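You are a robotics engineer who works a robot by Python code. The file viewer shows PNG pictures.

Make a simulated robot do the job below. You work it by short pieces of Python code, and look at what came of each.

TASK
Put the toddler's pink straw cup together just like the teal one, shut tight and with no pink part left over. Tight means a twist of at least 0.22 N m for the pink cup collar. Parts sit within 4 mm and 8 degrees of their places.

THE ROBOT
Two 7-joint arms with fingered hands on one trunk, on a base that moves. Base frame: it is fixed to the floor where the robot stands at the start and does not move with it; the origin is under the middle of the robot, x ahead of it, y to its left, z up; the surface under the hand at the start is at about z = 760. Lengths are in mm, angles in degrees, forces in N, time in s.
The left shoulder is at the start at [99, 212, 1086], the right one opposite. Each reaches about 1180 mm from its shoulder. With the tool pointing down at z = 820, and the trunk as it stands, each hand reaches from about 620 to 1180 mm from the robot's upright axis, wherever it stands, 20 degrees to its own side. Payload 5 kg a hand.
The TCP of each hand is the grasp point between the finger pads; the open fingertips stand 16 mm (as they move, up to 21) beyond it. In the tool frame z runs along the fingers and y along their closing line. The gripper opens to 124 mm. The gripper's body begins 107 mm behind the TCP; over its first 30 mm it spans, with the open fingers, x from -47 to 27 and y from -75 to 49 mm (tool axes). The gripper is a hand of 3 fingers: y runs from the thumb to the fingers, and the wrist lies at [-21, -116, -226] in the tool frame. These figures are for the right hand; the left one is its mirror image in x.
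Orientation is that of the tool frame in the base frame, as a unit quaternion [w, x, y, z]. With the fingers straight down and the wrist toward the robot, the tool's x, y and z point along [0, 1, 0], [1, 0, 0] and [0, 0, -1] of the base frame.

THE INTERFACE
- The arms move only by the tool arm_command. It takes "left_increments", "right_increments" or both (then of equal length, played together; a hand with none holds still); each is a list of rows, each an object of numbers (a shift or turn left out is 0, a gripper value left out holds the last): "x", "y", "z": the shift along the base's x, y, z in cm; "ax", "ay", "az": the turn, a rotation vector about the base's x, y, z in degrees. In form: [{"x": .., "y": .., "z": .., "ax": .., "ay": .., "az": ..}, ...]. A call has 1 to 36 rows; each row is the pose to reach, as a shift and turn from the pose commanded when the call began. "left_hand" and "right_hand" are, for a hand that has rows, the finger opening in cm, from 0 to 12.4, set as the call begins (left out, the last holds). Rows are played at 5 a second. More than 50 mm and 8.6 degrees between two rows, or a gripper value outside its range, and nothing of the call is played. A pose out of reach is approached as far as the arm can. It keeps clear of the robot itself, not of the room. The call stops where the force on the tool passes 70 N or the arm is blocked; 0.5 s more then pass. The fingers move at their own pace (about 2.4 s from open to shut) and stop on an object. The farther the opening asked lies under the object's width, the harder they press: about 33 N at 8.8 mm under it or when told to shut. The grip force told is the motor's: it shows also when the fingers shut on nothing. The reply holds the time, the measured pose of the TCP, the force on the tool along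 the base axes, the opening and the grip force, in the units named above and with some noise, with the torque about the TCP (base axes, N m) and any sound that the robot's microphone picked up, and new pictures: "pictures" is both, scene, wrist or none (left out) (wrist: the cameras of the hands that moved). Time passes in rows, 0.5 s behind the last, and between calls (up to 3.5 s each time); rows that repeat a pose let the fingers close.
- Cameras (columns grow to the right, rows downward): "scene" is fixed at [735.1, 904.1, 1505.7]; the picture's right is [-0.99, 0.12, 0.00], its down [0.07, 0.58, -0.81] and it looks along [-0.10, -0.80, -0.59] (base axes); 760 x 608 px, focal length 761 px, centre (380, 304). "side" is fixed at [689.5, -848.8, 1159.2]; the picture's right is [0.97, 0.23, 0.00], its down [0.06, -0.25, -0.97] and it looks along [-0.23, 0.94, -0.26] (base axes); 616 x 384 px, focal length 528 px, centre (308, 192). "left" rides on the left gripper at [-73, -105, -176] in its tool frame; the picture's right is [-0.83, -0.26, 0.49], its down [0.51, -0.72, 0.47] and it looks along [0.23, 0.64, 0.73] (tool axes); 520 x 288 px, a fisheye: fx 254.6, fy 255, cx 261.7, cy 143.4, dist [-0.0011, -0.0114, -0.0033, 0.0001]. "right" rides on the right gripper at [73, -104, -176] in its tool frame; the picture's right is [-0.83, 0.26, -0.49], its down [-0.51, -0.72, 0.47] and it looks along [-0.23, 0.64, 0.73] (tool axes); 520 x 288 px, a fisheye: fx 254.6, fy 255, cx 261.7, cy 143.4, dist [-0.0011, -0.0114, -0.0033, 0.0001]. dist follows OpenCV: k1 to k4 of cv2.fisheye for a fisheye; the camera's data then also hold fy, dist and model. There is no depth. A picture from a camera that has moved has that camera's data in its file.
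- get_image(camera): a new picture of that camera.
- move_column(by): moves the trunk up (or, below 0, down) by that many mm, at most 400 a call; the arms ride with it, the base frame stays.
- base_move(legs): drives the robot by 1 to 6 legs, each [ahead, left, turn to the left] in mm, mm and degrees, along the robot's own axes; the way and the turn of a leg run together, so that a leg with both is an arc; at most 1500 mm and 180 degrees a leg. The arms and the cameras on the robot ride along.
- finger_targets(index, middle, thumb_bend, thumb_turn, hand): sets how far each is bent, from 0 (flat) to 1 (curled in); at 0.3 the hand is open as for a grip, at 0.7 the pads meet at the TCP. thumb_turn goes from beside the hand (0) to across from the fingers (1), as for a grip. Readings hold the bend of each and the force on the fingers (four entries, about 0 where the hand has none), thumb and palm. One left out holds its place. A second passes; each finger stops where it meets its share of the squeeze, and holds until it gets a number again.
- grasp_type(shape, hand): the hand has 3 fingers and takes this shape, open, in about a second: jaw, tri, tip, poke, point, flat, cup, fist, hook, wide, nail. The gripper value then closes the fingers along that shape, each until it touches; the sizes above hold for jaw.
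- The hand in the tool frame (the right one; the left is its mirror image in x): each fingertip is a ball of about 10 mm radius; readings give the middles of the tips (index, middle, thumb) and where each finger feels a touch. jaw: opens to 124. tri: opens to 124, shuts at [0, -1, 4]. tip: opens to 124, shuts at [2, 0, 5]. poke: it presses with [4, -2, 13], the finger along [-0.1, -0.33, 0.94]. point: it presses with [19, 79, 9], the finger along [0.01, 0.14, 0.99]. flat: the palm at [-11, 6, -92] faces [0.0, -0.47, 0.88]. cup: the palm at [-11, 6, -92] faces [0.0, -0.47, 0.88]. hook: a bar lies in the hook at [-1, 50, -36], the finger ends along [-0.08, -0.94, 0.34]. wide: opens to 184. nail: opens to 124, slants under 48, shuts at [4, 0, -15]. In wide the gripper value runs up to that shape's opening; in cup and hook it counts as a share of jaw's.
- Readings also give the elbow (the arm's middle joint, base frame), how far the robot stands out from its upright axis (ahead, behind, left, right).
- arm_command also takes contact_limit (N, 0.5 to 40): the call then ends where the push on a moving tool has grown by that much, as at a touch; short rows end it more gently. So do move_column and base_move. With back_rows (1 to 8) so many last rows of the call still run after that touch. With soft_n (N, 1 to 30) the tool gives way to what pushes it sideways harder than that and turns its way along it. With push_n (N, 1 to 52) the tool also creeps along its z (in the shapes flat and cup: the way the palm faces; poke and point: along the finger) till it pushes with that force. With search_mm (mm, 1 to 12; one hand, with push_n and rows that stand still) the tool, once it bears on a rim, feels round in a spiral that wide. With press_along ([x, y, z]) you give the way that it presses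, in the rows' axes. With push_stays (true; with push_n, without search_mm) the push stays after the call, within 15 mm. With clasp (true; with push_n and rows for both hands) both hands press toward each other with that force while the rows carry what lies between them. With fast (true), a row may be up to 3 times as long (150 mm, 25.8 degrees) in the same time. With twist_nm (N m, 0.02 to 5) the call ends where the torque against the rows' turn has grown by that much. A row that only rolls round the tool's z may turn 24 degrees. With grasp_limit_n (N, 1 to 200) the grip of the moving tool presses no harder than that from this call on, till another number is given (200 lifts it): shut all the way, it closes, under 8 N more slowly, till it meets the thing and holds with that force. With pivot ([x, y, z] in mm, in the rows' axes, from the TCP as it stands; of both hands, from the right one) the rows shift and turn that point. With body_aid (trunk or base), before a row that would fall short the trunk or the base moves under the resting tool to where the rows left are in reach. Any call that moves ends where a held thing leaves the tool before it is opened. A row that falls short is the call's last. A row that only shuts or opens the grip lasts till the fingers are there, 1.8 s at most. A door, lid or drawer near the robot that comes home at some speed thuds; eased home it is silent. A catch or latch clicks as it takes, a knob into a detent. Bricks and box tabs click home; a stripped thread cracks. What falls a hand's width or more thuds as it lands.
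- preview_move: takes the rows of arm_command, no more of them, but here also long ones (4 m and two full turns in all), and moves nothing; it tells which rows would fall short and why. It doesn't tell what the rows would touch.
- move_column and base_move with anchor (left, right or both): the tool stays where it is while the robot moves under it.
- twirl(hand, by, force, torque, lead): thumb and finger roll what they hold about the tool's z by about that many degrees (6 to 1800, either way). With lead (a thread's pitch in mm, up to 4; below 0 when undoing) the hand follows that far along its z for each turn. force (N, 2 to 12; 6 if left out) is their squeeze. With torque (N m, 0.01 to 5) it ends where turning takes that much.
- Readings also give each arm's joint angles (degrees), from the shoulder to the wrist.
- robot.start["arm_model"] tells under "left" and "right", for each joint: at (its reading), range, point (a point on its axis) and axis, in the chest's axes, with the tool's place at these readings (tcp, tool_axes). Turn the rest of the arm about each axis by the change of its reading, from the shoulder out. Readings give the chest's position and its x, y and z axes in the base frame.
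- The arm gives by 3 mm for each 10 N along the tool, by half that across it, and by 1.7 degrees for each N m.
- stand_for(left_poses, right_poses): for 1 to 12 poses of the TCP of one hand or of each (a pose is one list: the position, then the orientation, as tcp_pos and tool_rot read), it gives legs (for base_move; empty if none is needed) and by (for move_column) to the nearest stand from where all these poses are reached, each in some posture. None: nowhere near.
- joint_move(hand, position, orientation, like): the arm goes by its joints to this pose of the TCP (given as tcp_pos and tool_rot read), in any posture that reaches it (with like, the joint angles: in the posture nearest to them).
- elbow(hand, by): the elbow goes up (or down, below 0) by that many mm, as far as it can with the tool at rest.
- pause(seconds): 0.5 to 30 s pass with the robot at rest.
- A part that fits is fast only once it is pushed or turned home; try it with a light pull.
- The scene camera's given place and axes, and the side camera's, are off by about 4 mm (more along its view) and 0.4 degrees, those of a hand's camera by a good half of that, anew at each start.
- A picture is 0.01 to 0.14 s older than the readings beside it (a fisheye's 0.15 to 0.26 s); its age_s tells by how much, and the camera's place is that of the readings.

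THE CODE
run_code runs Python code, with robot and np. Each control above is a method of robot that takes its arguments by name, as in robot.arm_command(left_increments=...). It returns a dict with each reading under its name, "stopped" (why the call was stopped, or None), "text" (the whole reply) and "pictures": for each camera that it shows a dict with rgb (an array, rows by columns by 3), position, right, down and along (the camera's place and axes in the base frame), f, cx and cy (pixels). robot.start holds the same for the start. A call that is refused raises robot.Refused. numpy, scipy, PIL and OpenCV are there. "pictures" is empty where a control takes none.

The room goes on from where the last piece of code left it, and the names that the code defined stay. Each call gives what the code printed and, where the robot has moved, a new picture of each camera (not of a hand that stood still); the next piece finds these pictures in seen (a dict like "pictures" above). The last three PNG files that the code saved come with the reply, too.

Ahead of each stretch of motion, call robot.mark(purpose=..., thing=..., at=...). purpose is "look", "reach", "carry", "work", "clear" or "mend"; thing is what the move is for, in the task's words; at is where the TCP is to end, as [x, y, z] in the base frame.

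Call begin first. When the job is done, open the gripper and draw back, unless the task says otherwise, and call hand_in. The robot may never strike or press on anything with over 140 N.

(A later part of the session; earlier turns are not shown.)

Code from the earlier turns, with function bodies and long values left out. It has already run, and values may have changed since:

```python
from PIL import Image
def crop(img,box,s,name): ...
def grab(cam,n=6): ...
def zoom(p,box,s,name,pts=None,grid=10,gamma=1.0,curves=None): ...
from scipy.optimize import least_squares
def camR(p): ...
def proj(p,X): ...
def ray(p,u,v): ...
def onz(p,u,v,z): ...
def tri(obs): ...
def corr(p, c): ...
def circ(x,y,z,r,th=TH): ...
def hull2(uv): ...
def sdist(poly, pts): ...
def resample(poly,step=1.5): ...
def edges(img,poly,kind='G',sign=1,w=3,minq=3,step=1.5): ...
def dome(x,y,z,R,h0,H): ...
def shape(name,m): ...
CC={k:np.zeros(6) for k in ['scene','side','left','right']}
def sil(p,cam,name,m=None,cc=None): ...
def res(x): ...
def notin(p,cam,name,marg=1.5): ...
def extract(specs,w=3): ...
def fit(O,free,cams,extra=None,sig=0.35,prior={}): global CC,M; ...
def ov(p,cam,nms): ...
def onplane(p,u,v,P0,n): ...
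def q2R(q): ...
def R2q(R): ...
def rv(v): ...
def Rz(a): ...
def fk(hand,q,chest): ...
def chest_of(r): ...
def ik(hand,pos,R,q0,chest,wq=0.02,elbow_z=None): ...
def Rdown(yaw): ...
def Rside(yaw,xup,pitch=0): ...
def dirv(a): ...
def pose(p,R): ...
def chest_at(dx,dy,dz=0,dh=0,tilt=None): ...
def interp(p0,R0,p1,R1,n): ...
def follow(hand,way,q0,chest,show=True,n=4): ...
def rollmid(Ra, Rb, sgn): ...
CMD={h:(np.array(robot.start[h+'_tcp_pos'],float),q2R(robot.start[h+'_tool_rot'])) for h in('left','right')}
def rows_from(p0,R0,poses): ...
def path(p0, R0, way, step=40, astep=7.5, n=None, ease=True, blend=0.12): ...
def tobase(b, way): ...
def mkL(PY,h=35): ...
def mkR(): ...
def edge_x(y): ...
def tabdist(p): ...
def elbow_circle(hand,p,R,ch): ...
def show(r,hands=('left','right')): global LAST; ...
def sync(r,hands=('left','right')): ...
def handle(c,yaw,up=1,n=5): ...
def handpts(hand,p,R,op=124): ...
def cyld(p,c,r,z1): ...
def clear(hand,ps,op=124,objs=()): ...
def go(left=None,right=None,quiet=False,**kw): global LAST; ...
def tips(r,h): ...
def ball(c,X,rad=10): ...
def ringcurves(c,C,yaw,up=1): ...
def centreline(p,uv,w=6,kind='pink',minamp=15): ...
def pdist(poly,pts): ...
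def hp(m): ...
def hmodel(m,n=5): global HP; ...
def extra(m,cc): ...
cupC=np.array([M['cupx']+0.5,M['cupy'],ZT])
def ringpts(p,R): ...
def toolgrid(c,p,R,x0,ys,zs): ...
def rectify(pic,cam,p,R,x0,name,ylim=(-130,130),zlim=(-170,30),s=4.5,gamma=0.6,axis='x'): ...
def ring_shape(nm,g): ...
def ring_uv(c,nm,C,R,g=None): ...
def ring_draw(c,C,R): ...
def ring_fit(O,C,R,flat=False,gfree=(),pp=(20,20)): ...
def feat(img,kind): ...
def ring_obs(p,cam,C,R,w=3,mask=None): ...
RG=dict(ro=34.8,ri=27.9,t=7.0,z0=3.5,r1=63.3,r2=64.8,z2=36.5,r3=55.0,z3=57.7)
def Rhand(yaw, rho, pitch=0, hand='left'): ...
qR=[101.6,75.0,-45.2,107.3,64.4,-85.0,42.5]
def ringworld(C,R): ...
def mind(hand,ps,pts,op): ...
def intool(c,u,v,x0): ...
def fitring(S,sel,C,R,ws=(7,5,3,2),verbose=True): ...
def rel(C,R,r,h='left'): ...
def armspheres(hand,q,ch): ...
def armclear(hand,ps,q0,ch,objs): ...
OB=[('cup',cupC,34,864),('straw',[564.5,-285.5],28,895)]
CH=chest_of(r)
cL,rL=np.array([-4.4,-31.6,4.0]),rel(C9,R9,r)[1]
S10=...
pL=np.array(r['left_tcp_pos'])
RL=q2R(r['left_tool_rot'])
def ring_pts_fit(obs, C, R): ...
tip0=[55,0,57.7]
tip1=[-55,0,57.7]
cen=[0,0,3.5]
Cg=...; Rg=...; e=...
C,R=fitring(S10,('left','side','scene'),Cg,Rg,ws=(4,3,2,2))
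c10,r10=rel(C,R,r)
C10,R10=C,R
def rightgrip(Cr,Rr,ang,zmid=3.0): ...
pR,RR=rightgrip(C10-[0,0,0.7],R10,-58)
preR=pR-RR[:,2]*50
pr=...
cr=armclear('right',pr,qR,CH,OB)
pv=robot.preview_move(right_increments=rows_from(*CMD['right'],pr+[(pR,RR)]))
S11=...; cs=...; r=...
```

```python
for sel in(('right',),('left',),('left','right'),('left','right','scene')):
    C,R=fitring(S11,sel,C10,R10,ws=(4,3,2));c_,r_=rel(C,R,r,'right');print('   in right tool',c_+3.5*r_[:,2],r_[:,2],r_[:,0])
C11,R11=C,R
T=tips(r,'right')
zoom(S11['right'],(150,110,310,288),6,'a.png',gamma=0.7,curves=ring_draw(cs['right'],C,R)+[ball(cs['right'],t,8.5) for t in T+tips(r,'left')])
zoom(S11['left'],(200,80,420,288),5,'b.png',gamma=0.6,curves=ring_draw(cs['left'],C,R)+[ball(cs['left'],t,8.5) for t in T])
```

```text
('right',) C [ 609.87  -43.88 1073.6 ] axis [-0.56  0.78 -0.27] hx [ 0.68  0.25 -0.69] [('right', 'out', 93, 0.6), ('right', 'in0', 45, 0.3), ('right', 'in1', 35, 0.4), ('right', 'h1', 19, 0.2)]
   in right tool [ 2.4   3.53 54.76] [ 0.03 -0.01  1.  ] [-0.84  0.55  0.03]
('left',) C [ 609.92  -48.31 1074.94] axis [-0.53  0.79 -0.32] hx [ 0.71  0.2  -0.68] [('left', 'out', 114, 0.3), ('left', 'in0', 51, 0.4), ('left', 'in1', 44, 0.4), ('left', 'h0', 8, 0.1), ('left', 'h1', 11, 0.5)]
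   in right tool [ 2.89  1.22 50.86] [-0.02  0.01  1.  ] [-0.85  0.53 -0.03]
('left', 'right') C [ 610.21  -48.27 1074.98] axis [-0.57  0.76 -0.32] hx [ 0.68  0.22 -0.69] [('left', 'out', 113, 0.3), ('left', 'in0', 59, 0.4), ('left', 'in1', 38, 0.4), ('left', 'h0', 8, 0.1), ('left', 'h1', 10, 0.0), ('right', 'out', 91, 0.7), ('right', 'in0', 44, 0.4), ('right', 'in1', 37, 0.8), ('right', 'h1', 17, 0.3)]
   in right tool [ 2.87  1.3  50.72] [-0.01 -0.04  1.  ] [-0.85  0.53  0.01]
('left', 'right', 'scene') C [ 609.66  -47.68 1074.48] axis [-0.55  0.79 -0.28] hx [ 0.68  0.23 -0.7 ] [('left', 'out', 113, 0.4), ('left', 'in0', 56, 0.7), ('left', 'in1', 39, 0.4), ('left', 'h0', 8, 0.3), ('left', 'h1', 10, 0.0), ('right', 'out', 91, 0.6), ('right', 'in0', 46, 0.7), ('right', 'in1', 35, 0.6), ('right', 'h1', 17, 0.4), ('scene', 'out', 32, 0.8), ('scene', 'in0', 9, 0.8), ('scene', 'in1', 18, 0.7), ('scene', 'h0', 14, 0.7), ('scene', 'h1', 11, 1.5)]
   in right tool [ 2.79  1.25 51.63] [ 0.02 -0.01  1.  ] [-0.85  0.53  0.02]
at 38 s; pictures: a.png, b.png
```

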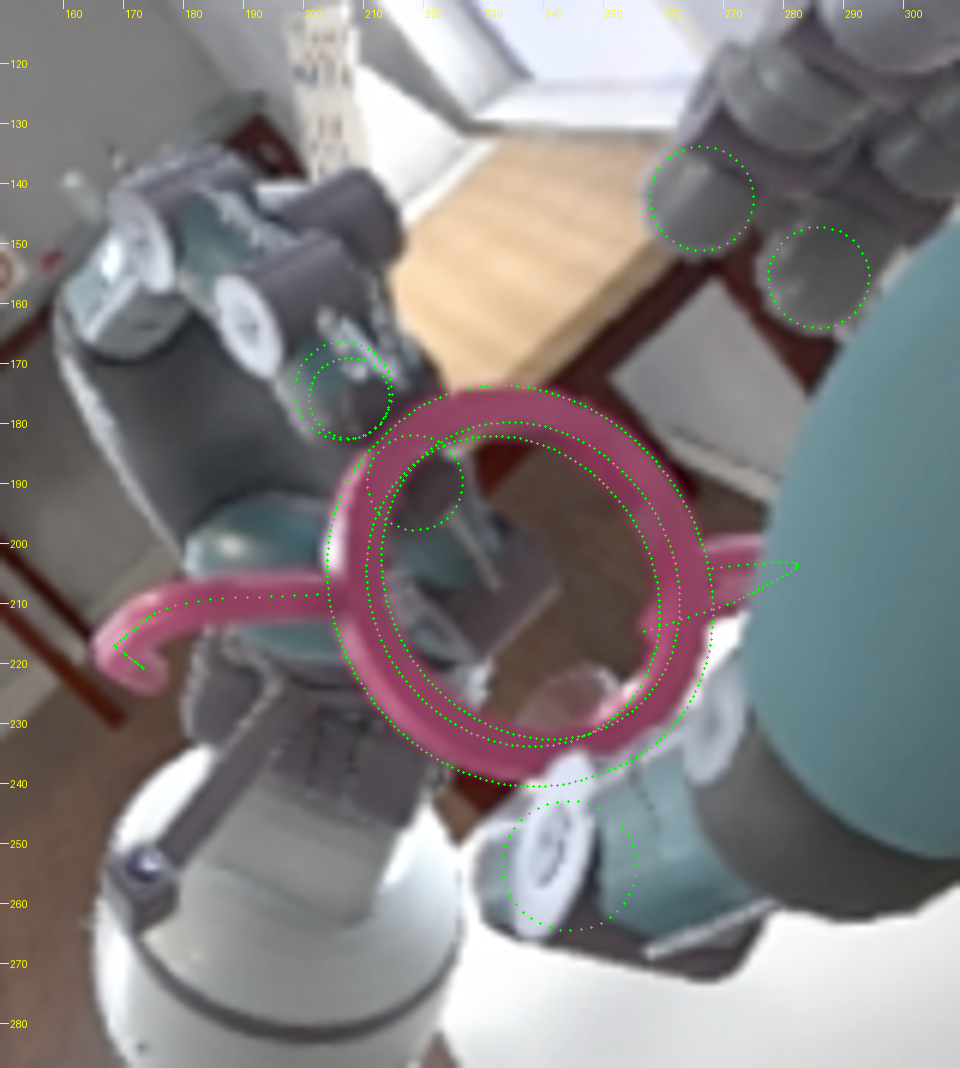

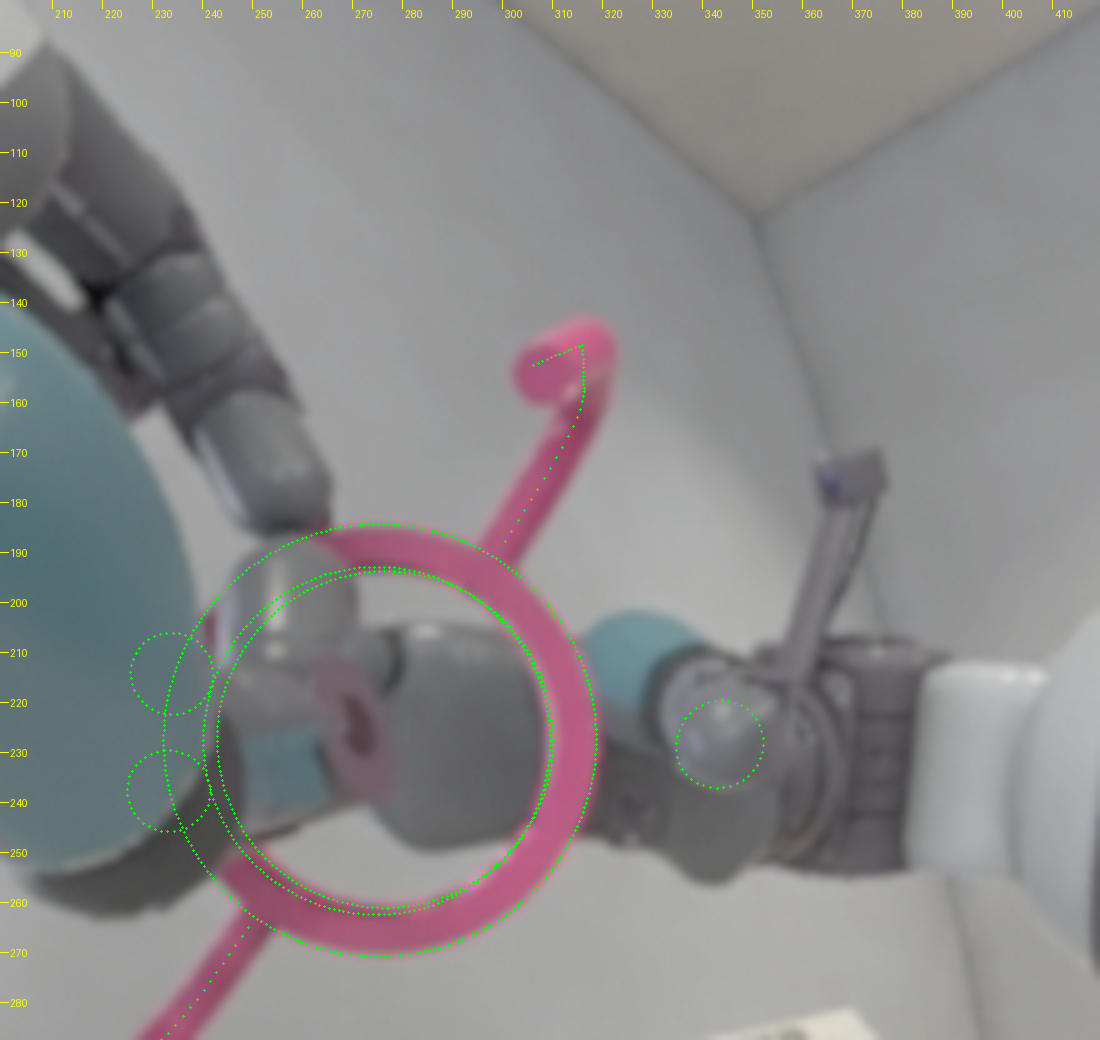

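```python
RG.update(ro=34.5,ri=27.7)
C11=np.array([609.7,-47.3,1074.4])
pR,RR=rightgrip(C11,R11,-58);print(pR)
pr=path(*CMD['right'],[(pR,RR)],step=12)+[(pR,RR)]*2
r=go(right=pr,right_hand=8.2,quiet=True);print(r['stopped'],r['right_tcp_pos'],r['right_fingertips'],r['right_finger forces'],r['left_tcp_pos'],r['left_finger forces'],r.get('left_touch'))
S12={c:grab(c,4) for c in ['scene','left','right']};cs={k:corr(S12[k],CC[k]) for k in S12}
for sel in(('right',),('left',),('left','right'),('left','right','scene')):
    C,R=fitring(S12,sel,C11,R11,ws=(4,3,2),verbose=False);c_,r_=rel(C,R,r,'right');print(sel,C,'in right tool',c_+3.5*r_[:,2],r_[:,2],r_[:,0])
T=tips(r,'right')
zoom(S12['right'],(170,110,330,288),6,'a.png',gamma=0.7,curves=ring_draw(cs['right'],C,R)+[ball(cs['right'],t,8.5) for t in T])
zoom(S12['scene'],(335,90,460,215),8,'b.png',gamma=0.6,curves=[ball(cs['scene'],t,8.5) for t in T])
```

```text
[ 609.81  -46.6  1074.36]
right meas-cmd [-0.6 -0.3 -1.3] [ 0.45 -0.03  0.1 ]
None [609.2, -46.9, 1073.1] [[12.4, 50.3, 4.5], [-13.4, 49.4, 5.9], [0.4, -52.7, 4.0]] [0.0, 0.1, 0.1, 0.1, 0.0, 0.0] [614.8, -36.1, 1104.5] [3.0, 0.0, 0.0, 0.0, 3.3, 0.1] [[-0.3, 1.6, -6.2], None, [0.4, -3.2, -7.2]]
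('right',) [ 609.8   -40.32 1073.17] in right tool [1.41 4.51 8.21] [0.25 0.01 0.97] [-0.76  0.62  0.19]
('left',) [ 608.32  -40.63 1072.54] in right tool [0.05 1.67 8.77] [-0.1  -0.39  0.92] [-0.86  0.49  0.12]
('left', 'right') [ 609.64  -42.01 1073.24] in right tool [1.3  3.32 6.97] [ 0.23 -0.01  0.97] [-0.77  0.61  0.19]
('left', 'right', 'scene') [ 609.12  -40.89 1072.48] in right tool [0.91 3.46 8.33] [ 0.25 -0.01  0.97] [-0.77  0.6   0.2 ]
at 40 s; pictures: scene, right, side, a.png, b.png
```

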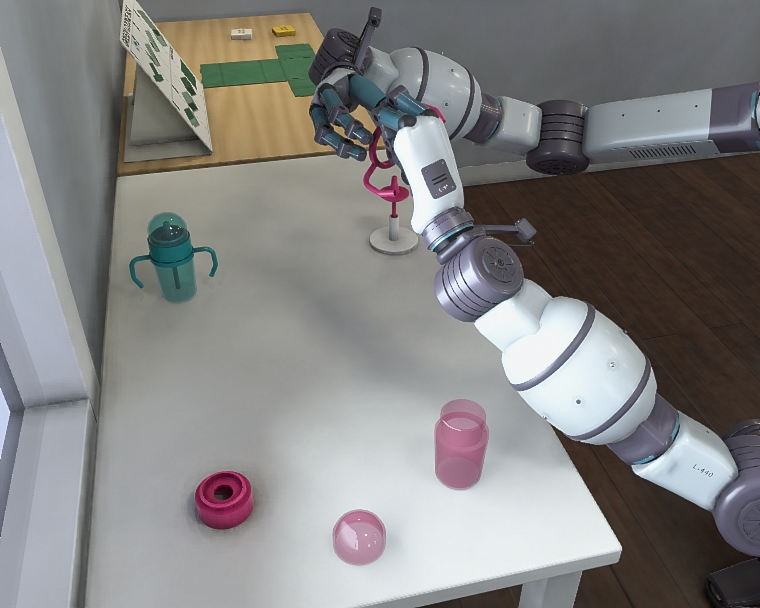

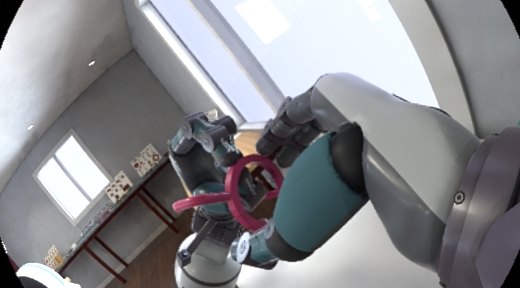

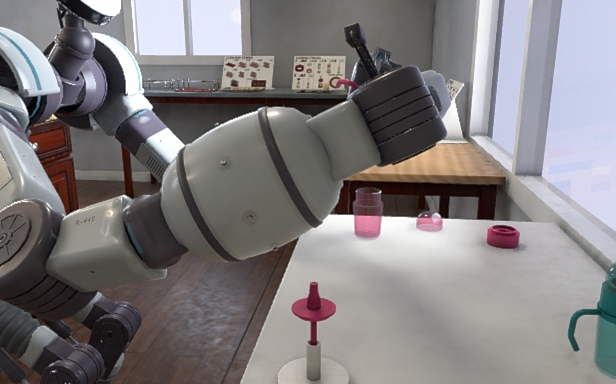

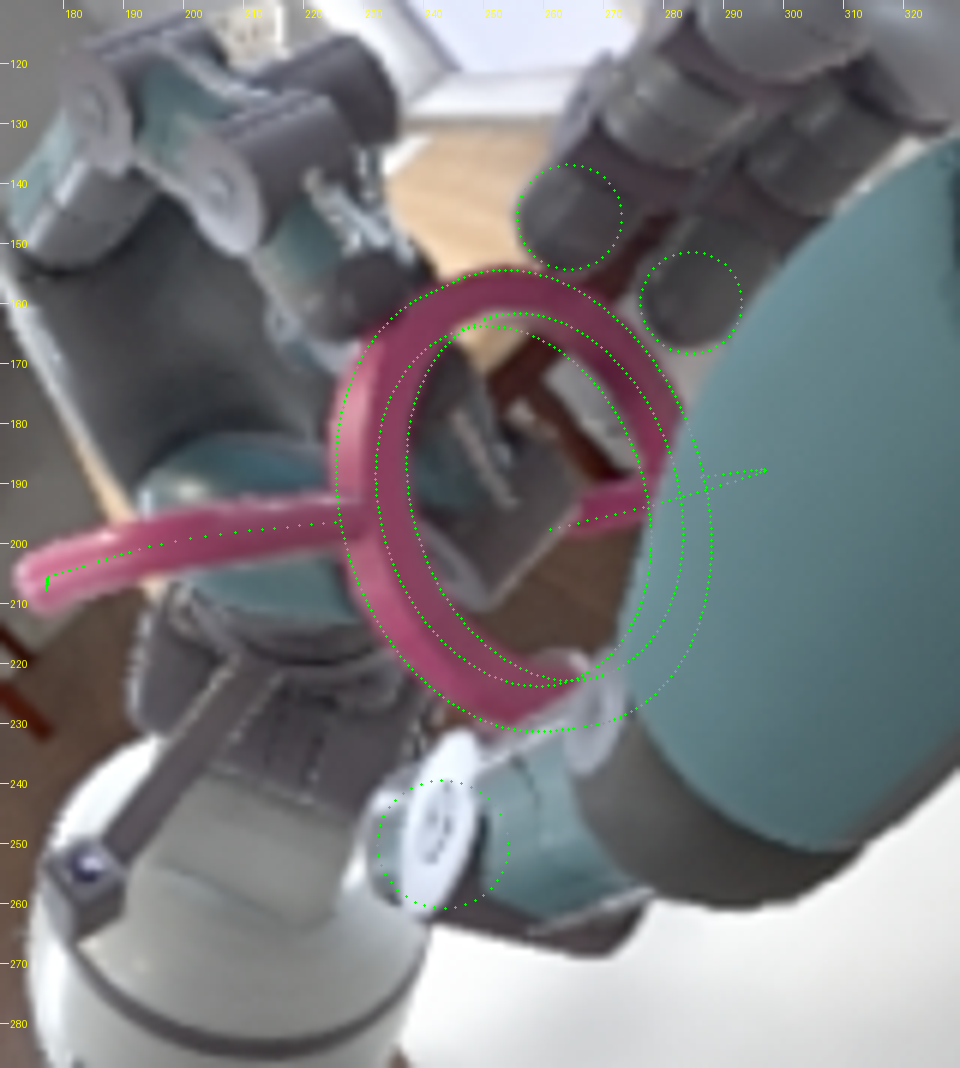

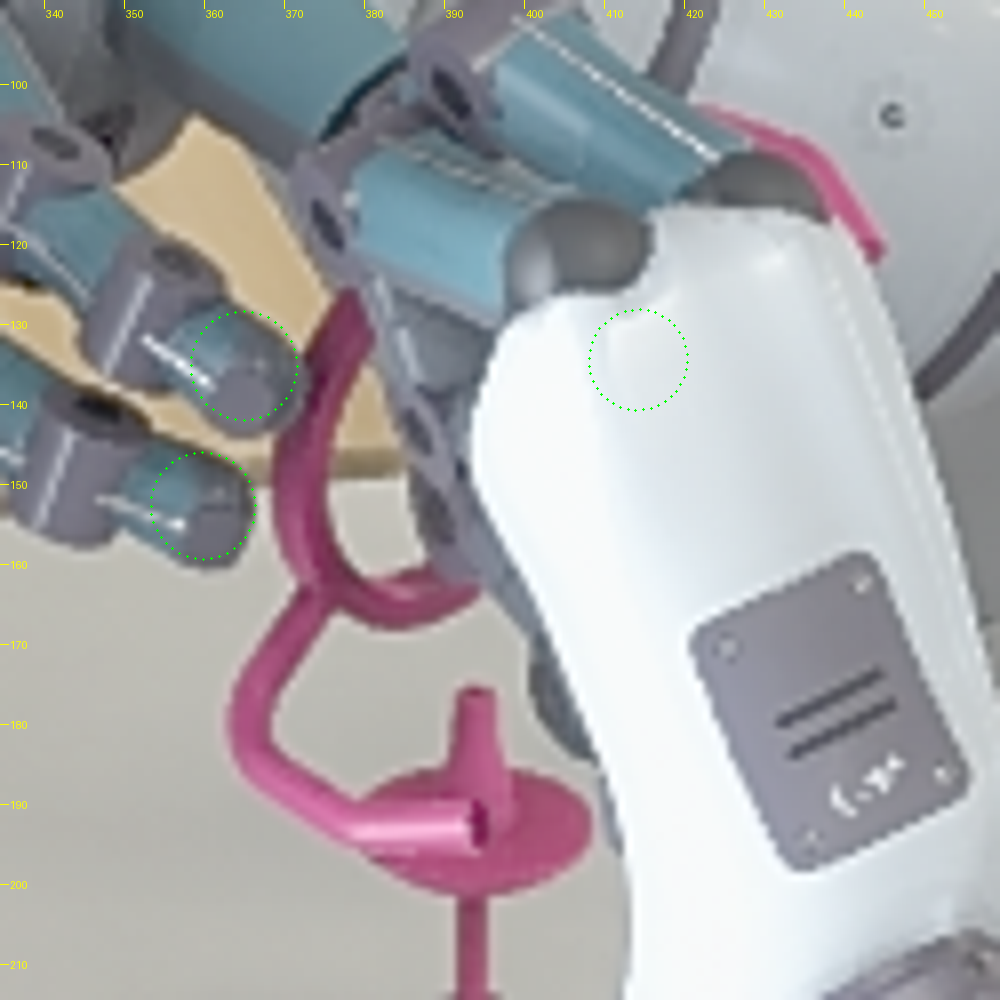

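```python
C12,R12=C,R;print(R12[:,2])
Sa={c:grab(c,3) for c in ['scene','left','right']}
r=robot.pause(seconds=0.5);print(r['t'],r['right_tcp_pos'],r['right_finger forces'],r['left_tcp_pos'],r['left_finger forces'],r.get('left_touch'),r['left_fingertips'])
S13={c:grab(c,4) for c in ['scene','left','right']};cs={k:corr(S13[k],CC[k]) for k in S13}
for S in(S12,Sa,S13):
  for sel in(('right',),('left',),('left','right','scene')):
    C,R=fitring(S,sel,C12,R12,ws=(4,3,2),verbose=False);c_,r_=rel(C,R,r,'right');print(sel,C,'in right tool',c_+3.5*r_[:,2],r_[:,2],r_[:,0])
a=zoom(S12['left'],(200,120,370,288),3.5,None,gamma=0.6);b=zoom(S13['left'],(200,120,370,288),3.5,None,gamma=0.6,curves=ring_draw(cs['left'],C,R)+[ball(cs['left'],t,8.5) for t in tips(r,'right')])
Image.fromarray(np.hstack([np.array(a),np.array(b)])).save('a.png')
```

```text
[-0.62  0.78 -0.03]
40.3 [609.2, -46.8, 1073.2] [0.1, 0.0, 0.0, 0.0, 0.0, 0.0] [614.8, -36.1, 1104.5] [3.2, 0.0, 0.1, 0.0, 3.4, 0.0] [[0.3, 2.3, -6.1], None, [0.5, -5.5, -6.4]] [[-5.3, 8.3, -13.4], [13.1, -4.6, -67.1], [-3.0, -12.2, -16.2]]
('right',) [ 609.77  -42.07 1073.81] in right tool [1.75 3.44 6.62] [ 0.25 -0.    0.97] [-0.76  0.62  0.2 ]
('left',) [ 607.15  -39.36 1072.13] in right tool [ 1.15  2.75 10.7 ] [ 0.22 -0.    0.98] [-0.77  0.61  0.17]
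('left', 'right', 'scene') [ 608.85  -40.47 1072.19] in right tool [0.68 3.45 8.83] [0.25 0.02 0.97] [-0.77  0.6   0.19]
('right',) [ 609.75  -41.78 1073.65] in right tool [1.62 3.57 6.91] [ 0.25 -0.    0.97] [-0.76  0.61  0.2 ]
('left',) [ 607.15  -39.36 1072.13] in right tool [ 1.15  2.74 10.69] [ 0.22 -0.    0.98] [-0.77  0.61  0.17]
('left', 'right', 'scene') [ 608.86  -40.45 1072.19] in right tool [0.68 3.46 8.85] [0.25 0.01 0.97] [-0.77  0.6   0.19]
('right',) [ 609.82  -40.66 1072.8 ] in right tool [0.88 4.15 7.99] [0.24 0.   0.97] [-0.77  0.61  0.19]
('left',) [ 607.22  -39.94 1071.97] in right tool [ 0.92  2.41 10.25] [ 0.22 -0.    0.98] [-0.78  0.61  0.17]
('left', 'right', 'scene') [ 608.84  -40.99 1072.  ] in right tool [0.45 3.07 8.49] [0.25 0.01 0.97] [-0.78  0.6   0.19]
at 40 s; pictures: scene, side, a.png
```

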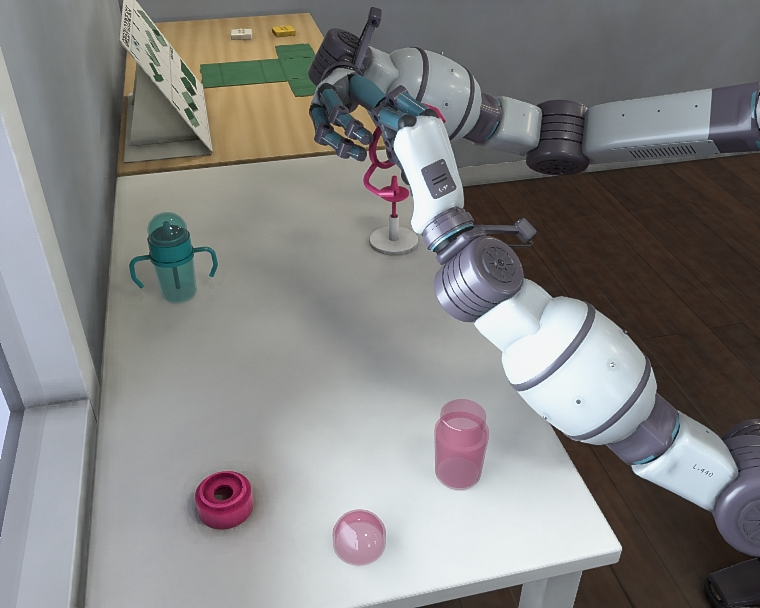

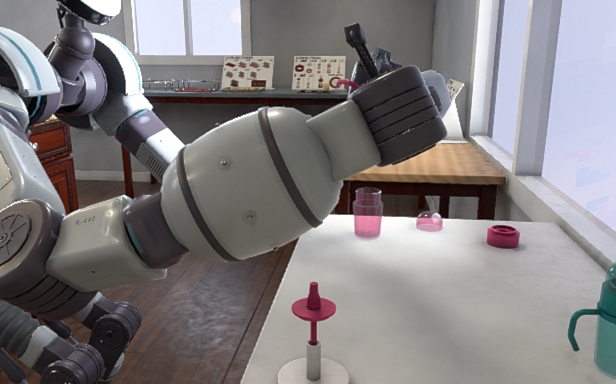

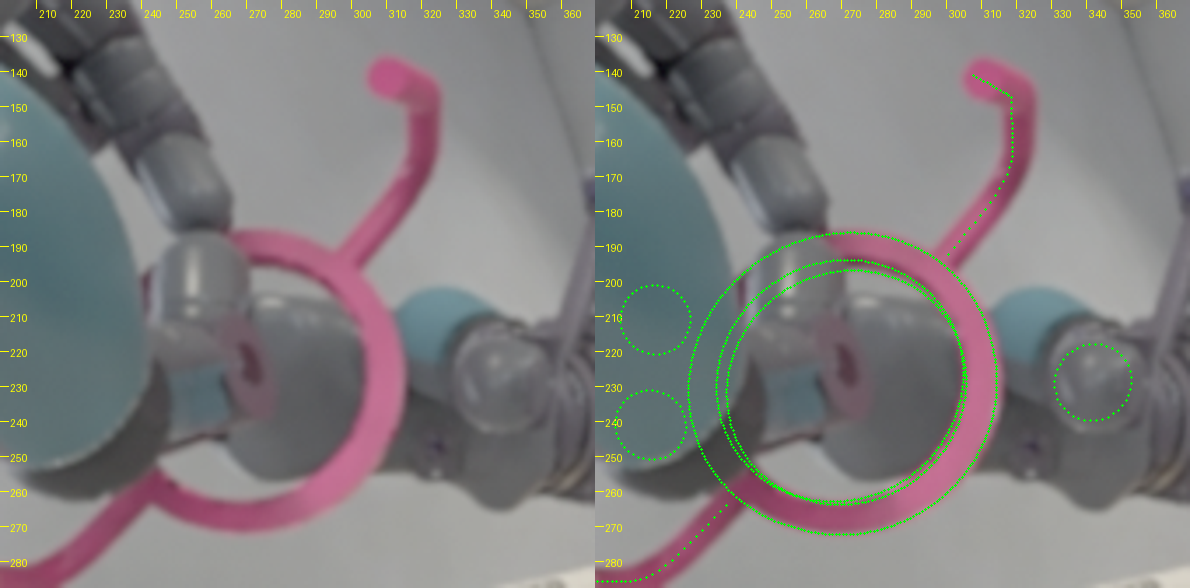

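```python
C13=np.array([608.9,-41.0,1072.3]);R13=R
pR2,RR2=rightgrip(C13,R13,-58)
RR2=interp(pR,RR,pR2,RR2,10)[8][1]
off=np.array(r['right_tcp_pos'])-CMD['right'][0];print(off)
pr=path(*CMD['right'],[(pR2-off*0.7,RR2)],step=4,astep=4)+[(pR2-off*0.7,RR2)]
cr=armclear('right',pr,r['right_joint angles'],CH,OB);print(len(pr),cr)
if min(cr[0].values())>25:
    r=go(right=pr,right_hand=7.8,quiet=True);print(r['stopped'],r['right_tcp_pos'],r['right_fingertips'],r['right_finger forces'],r['left_finger forces'],r.get('left_touch'),r['left_fingertips'])
    S14={c:grab(c,4) for c in ['scene','left','right']};cs={k:corr(S14[k],CC[k]) for k in S14}
    for sel in(('right',),('left',),('left','right','scene')):
        C,R=fitring(S14,sel,C13,R13,ws=(4,3,2),verbose=False);c_,r_=rel(C,R,r,'right');print(sel,C,'in right tool',c_+3.5*r_[:,2],r_[:,2],r_[:,0])
    T=tips(r,'right')
    zoom(S14['right'],(170,110,330,288),5,'a.png',gamma=0.7,curves=ring_draw(cs['right'],C,R))
    zoom(S14['scene'],(335,90,460,215),7,'b.png',gamma=0.6)
```

```text
[-0.61 -0.2  -1.16]
7 ({'table': 120, 'cup': 464, 'straw': 2}, array([ 88,  40, -21,  70, 139, -80,   8]), np.float64(0.0))
at 40 s; pictures: none, as the robot has not moved
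```

```python
CH=chest_of(r);qR=np.array(r['right_joint angles']);print(r['right_elbow'],qR)
print('now',armclear('right',[CMD['right']],qR,CH,OB))
E,W=elbow_circle('right',pR2,RR2,CH);print(W)
for e in E[::3]:
    if 800<e[2]<1150 and e[1]<-200:
        u=(e-W)/np.linalg.norm(e-W);print(e.round(),round(min(cyld(c,OB[1][1],28,895)-rr for c,rr in[(W,58),(W+u*130,85),(W+u*190,88),(W+u*300,58)])))
sp=armspheres('right',qR,CH)
zoom(S13['scene'],(280,0,640,260),3,'a.png',gamma=0.7,curves=[ball(cs['scene'],c,rr) for c,rr in sp])
```

```text
[250.5, -354.1, 918.3] [ 92.7  44.5 -25.6  72.4 130.9 -80.8   8.9]
now ({'table': 172, 'cup': 494, 'straw': 52}, array([ 93,  45, -26,  73, 131, -81,   9]), np.float64(0.0))
[ 662.32 -286.28 1032.12]
[ 238. -411. 1057.] 61
[ 241. -409. 1094.] 71
[ 246. -401. 1130.] 82
[ 278. -215.  824.] -22
[ 268. -250.  833.] -20
[ 260. -283.  847.] -14
[ 252. -314.  867.] -4
[ 246. -341.  891.] 7
[ 241. -365.  919.] 19
[ 238. -384.  950.] 29
[ 236. -399.  985.] 39
[ 236. -408. 1021.] 50
at 40 s; pictures: a.png
```

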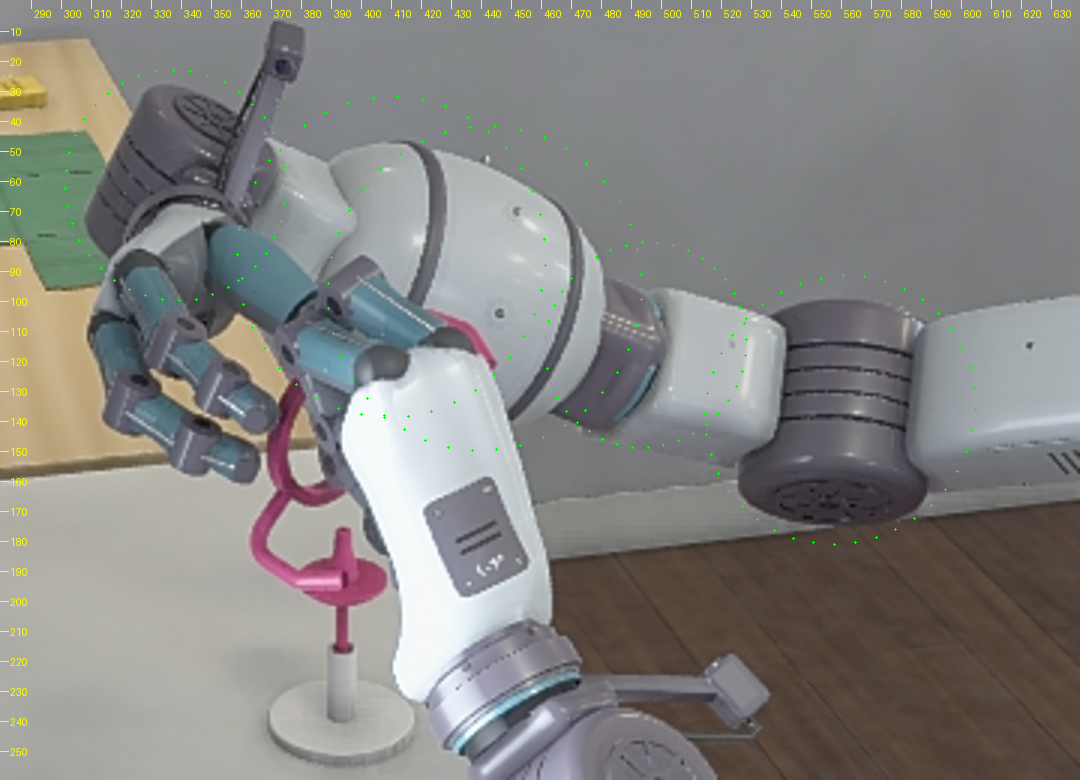

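```python
def armspheres(hand,q,ch):
    pts=fk(hand,q,ch)[2];E,W=pts[3],pts[5];u=(E-W)/np.linalg.norm(E-W)
    return [(W,56),(W+u*130,66),(W+u*185,77),(W+u*300,50),(E,75)]
OB=[('cup',cupC,34,864),('straw',[564.5,-285.5],6,895),('disc',[564.5,-285.5],28,864)]
pR2,RR2=rightgrip(C13,R13,-58)
RR2=interp(pR,RR,pR2,RR2,10)[7][1]
pr=path(*CMD['right'],[(pR2-off*0.7,RR2)],step=4,astep=4)+[(pR2-off*0.7,RR2)]
cr=armclear('right',pr,r['right_joint angles'],CH,OB);print(len(pr),cr)
if min(cr[0].values())>25:
    r=go(right=pr,right_hand=7.8,quiet=True);print(r['stopped'],r['right_tcp_pos'],r['right_fingertips'],r['right_finger forces'],r['left_finger forces'],r.get('left_touch'),r['left_fingertips'])
    S14={c:grab(c,4) for c in ['scene','left','right']};cs={k:corr(S14[k],CC[k]) for k in S14}
    for sel in(('right',),('left',),('left','right','scene')):
        C,R=fitring(S14,sel,C13,R13,ws=(4,3,2),verbose=False);c_,r_=rel(C,R,r,'right');print(sel,C,'in right tool',c_+3.5*r_[:,2],r_[:,2],r_[:,0])
    T=tips(r,'right')
    zoom(S14['right'],(170,110,330,288),5,'a.png',gamma=0.7,curves=ring_draw(cs['right'],C,R))
    zoom(S14['scene'],(335,90,460,215),7,'b.png',gamma=0.6)
```

```text
7 ({'table': 138, 'cup': 481, 'straw': 30, 'disc': 44}, array([ 88,  41, -22,  71, 138, -80,   8]), np.float64(0.0))
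right meas-cmd [-0.4 -1.2 -1.2] [ 0.34 -0.26  0.43]
None [609.0, -41.4, 1072.0] [[12.2, 49.3, 4.6], [-12.7, 49.1, 4.6], [0.7, -49.0, 4.0]] [0.0, 0.0, 0.0, 0.0, 0.1, 0.1] [3.4, 0.1, 0.0, 0.0, 3.7, 0.0] [[-0.9, 1.6, -6.1], None, [-0.9, -4.9, -5.7]] [[-7.3, 9.5, -15.2], [13.1, -4.6, -67.1], [-4.3, -12.3, -15.5]]
('right',) [ 611.99  -47.75 1073.96] in right tool [ 1.64 -1.15 -3.5 ] [-0.04 -0.04  1.  ] [-0.84  0.54 -0.02]
('left',) [ 608.09  -43.26 1072.7 ] in right tool [ 0.82 -1.52  2.51] [-0.08  0.03  1.  ] [-0.84  0.53 -0.08]
('left', 'right', 'scene') [ 610.22  -44.55 1072.94] in right tool [ 0.85 -0.88  0.19] [-0.02 -0.05  1.  ] [-0.86  0.52  0.01]
at 42 s; pictures: scene, right, side, a.png, b.png
```

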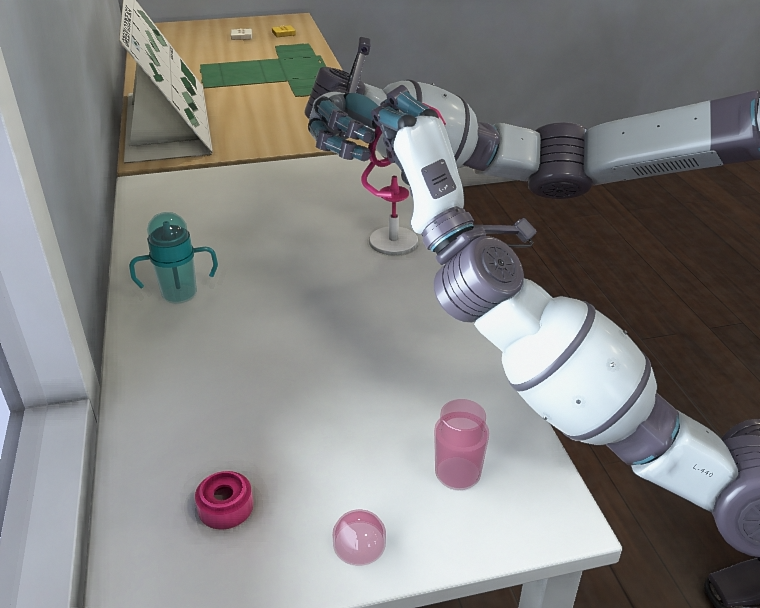

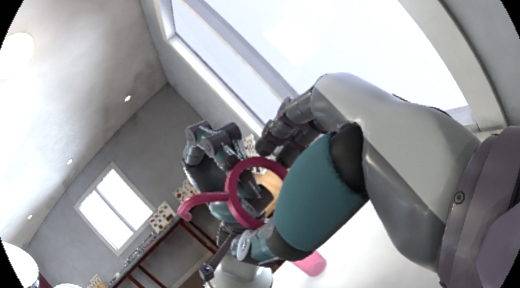

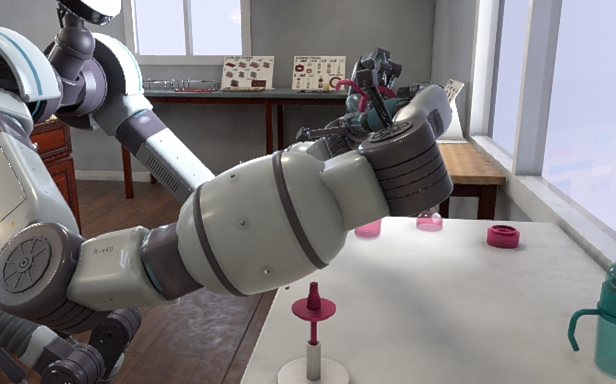

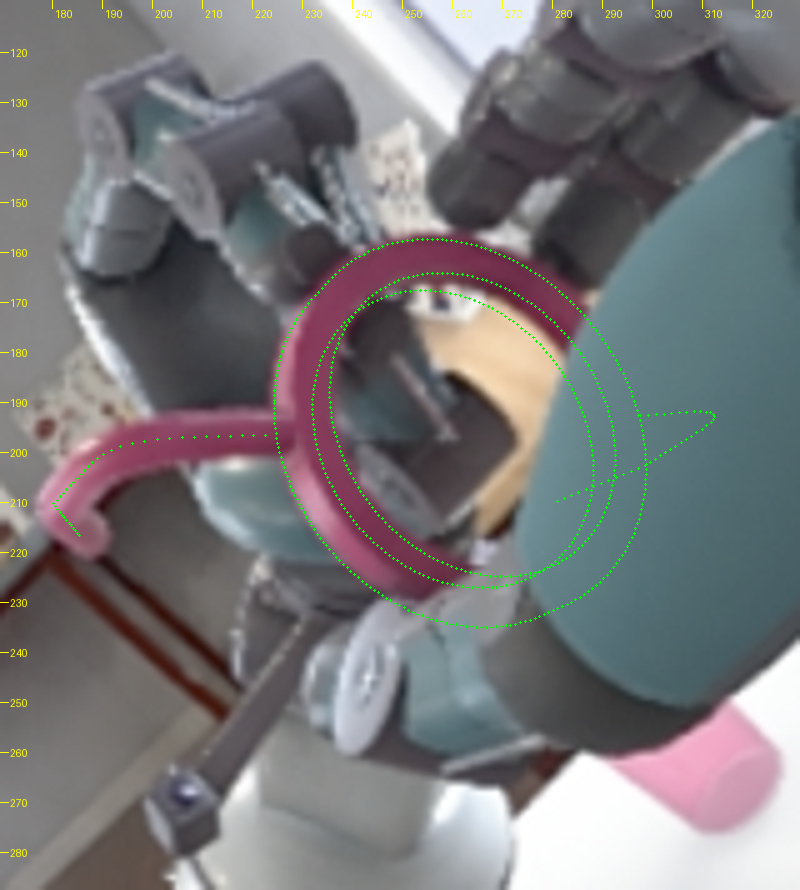

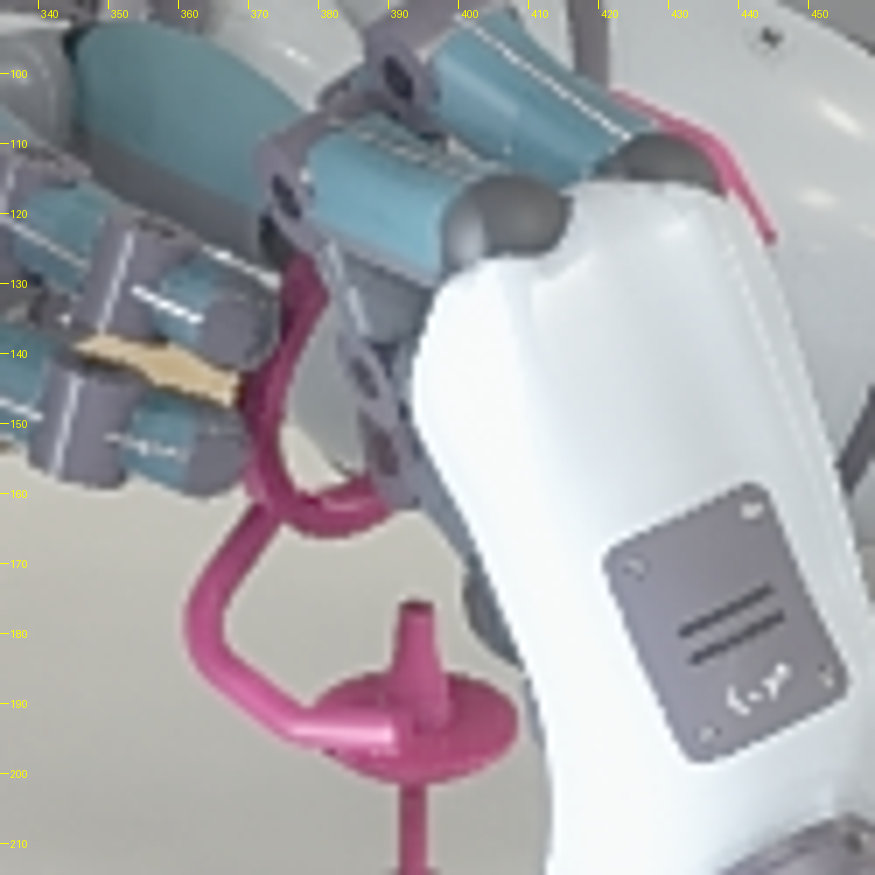

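```python
p1=CMD['right'][0]-CMD['right'][1][:,2]*2.0
r=go(right=[(p1,CMD['right'][1])]*7,right_hand=0.0,grasp_limit_n=7.5)
print(r['left_finger forces'],r.get('left_touch'),r['left_fingertips'],r['left_contact_force'])
S15={c:grab(c,4) for c in ['scene','left','right']};cs={k:corr(S15[k],CC[k]) for k in S15}
C14,R14=C,R
for sel in(('right',),('left',),('left','right','scene')):
    C,R=fitring(S15,sel,C14,R14,ws=(4,3,2),verbose=False);c_,r_=rel(C,R,r,'right');print(sel,C,'in right tool',c_+3.5*r_[:,2],r_[:,2],r_[:,0])
for t in r.get('right_touch',[]):
    if t: q=r_.T@(np.array(t)-c_);print('touch r,z,ang',np.hypot(q[0],q[1]),q[2],np.degrees(np.arctan2(q[1],q[0])))
zoom(S15['right'],(170,110,330,288),5,'a.png',gamma=0.7,curves=ring_draw(cs['right'],C,R))
zoom(S15['left'],(200,120,370,288),5,'b.png',gamma=0.6,curves=ring_draw(cs['left'],C,R))
```

```text
right meas-cmd [-0.8 -0.9 -1.9] [ 0.34 -0.26  0.43]
stopped: None t 43.5
   right_tcp_pos: [609.8, -42.7, 1071.5]
   right_tool_rot: [-0.563, 0.233, 0.694, 0.382]
   right_contact_force: [0.5, 0.5, 0.5]
   right_mean force: [0.14, 0.18, 0.27]
   right_torque: [0.0, 0.03, -0.01]
   right_width: 62.0
   right_grasp_force: 7.4
   right_shape: tri
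   right_bend: [0.5, 0.5, 0.5, 1.0]
   right_finger forces: [3.1, 3.9, 0.0, 0.0, 6.7, 0.0]
   right_fingertips: [[12.6, 40.0, 4.5], [-12.8, 40.4, 5.0], [1.1, -43.5, 3.9]]
   right_touch: [[9.6, 32.9, 5.7], [-9.2, 33.0, 5.0], [-0.2, -33.9, 3.5]]
   right_joint angles: [89.0, 40.9, -22.5, 69.9, 139.0, -80.4, 7.5]
   right_elbow: [249.5, -333.1, 890.1]
   right joints allow a turn about the tool's z of: [110.0, -70.0]
   robot x, y, heading: [-223.7, 127.4, 6.7]
   chest position: [-138.5, 139.0, 1097.3]
[3.5, 0.0, 0.1, 0.0, 3.7, 0.1] [[-1.3, 2.3, -7.2], None, [-1.6, -4.6, -6.0]] [[-7.3, 9.5, -15.2], [13.1, -4.6, -67.1], [-4.3, -12.3, -15.5]] [-0.7, -0.8, -0.8]
('right',) [ 610.57  -43.59 1074.59] in right tool [2.73 0.79 2.1 ] [-0.04 -0.02  1.  ] [-0.84  0.54 -0.02]
('left',) [ 607.94  -43.53 1072.87] in right tool [ 1.58 -1.45  3.85] [-0.09  0.02  1.  ] [-0.84  0.53 -0.09]
('left', 'right', 'scene') [ 609.43  -44.62 1073.2 ] in right tool [ 1.87 -1.02  2.08] [-0.02 -0.01  1.  ] [-0.86  0.52 -0.01]
touch r,z,ang 34.84678159118877 6.521343445155008 -71.78694473578304
touch r,z,ang 35.79662212394578 6.140671772421648 -40.94091865509907
touch r,z,ang 32.920822142259546 5.4113413010434055 117.57502941228307
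at 44 s; pictures: scene, right, side, a.png, b.png
```

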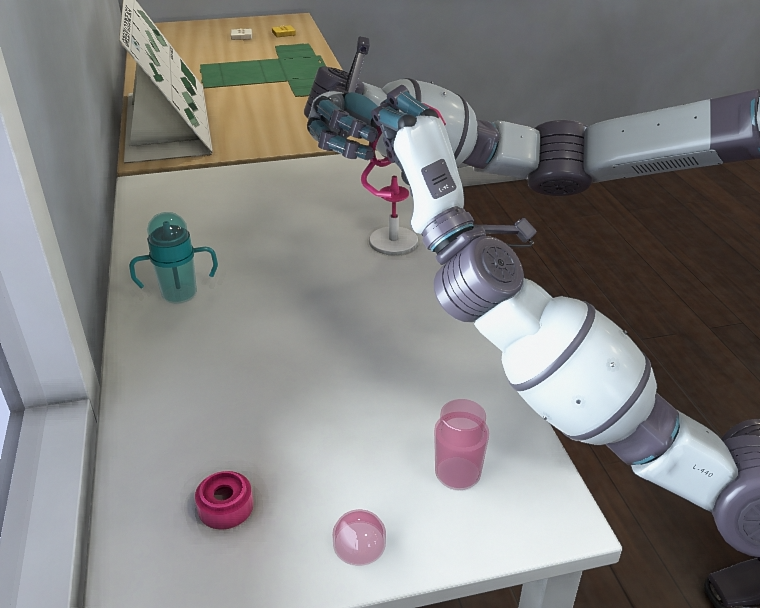

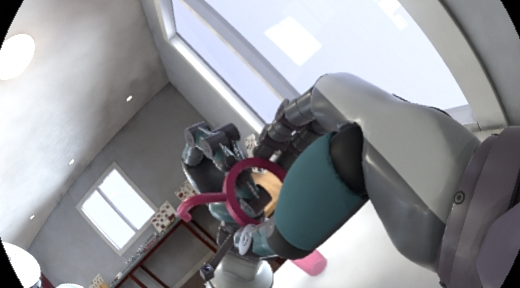

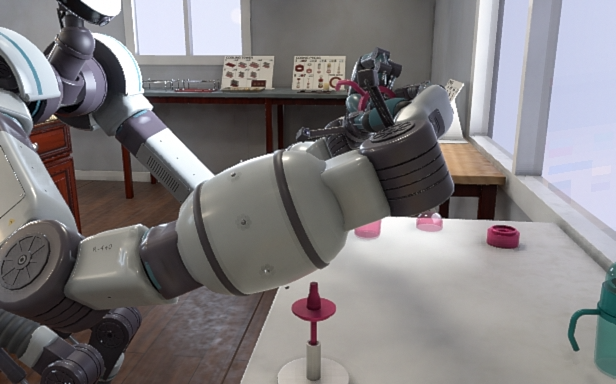

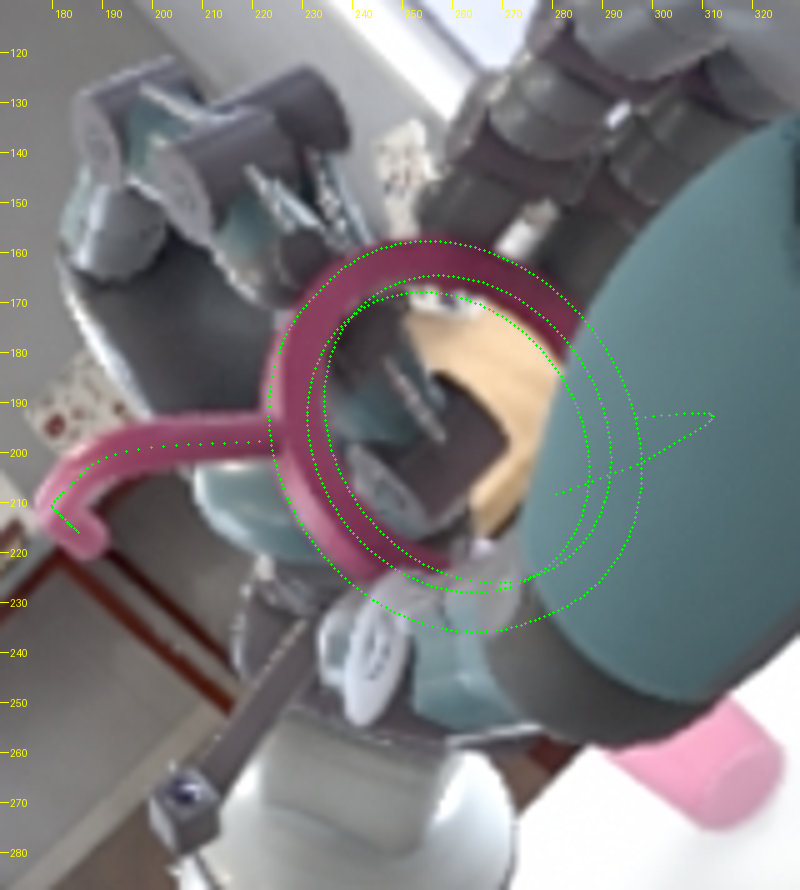

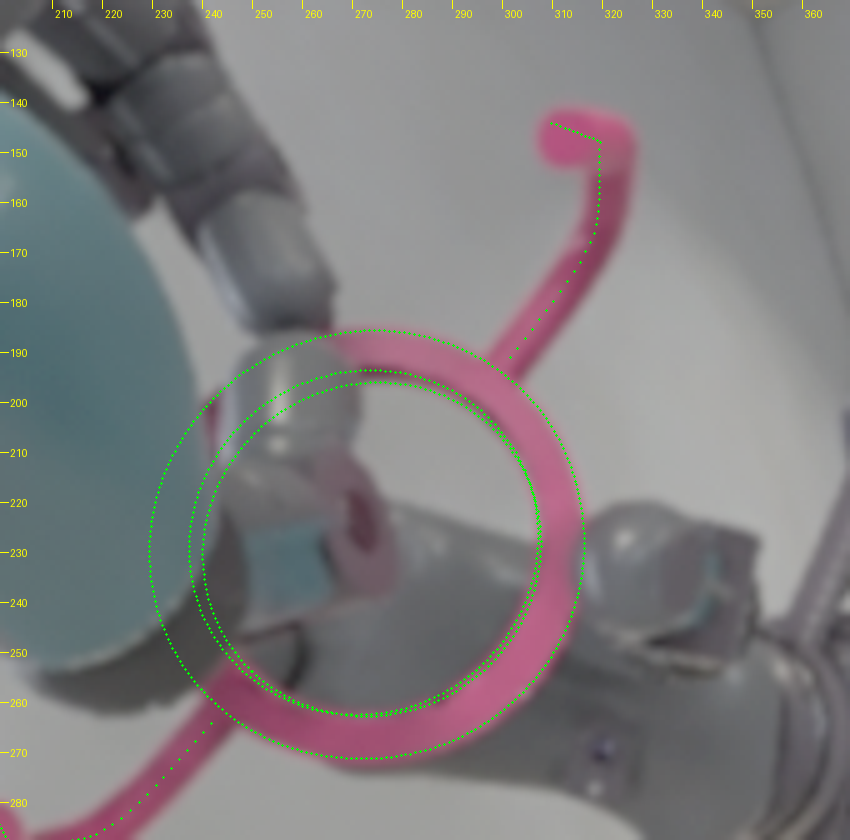

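```python
C15,R15=C,R
pl0,Rl0=CMD['left']
d=-Rl0[:,2]*0.5+R15[:,2]*0.5;d/=np.linalg.norm(d)
pl=[(pl0,Rl0)]*2+[(pl0+d*s,Rl0) for s in(4,14,32,56,80,98,106)]
def nailpts(p,R): return [(p+R@np.array(a),rr) for a,rr in[((-4,18,-14),10),((-3,-19,-17),11),((-3,-45,-21),15),((0,-48,-60),17),((0,-40,-95),20),((-8,40,-25),12),((-14,55,-50),13),((13,-5,-65),10),((17,12,-40),13),((21,48,-35),14)]]
hw=np.vstack([C15+ring_shape(n,RG)@R15.T for n in('h0','h1')])
print([round(min(np.linalg.norm(hw-q,axis=1).min()-rr-3.5 for q,rr in nailpts(*x))) for x in pl])
cl=armclear('left',pl,r['left_joint angles'],CH,OB);print(cl,clear('left',pl,20,OB))
pv=robot.preview_move(left_increments=rows_from(*CMD['left'],pl));print(pv['text'][:100])
```

```text
[17, 17, 18, 22, 25, 31, 46, 60, 67]
({'table': 52, 'cup': 50, 'straw': 407, 'disc': 393}, array([ 73,   7, -27, 102, 118, -23, -57]), np.float64(0.0)) {'table': (152, 8, 12), 'cup': (57, 6, 12), 'straw': (301, 0, 2), 'disc': (300, 0, 7)}
every row is in reach
left fingertips at the last pose, as now bent (base frame): [[552.0, 68.0, 110
at 44 s; pictures: scene, side
```

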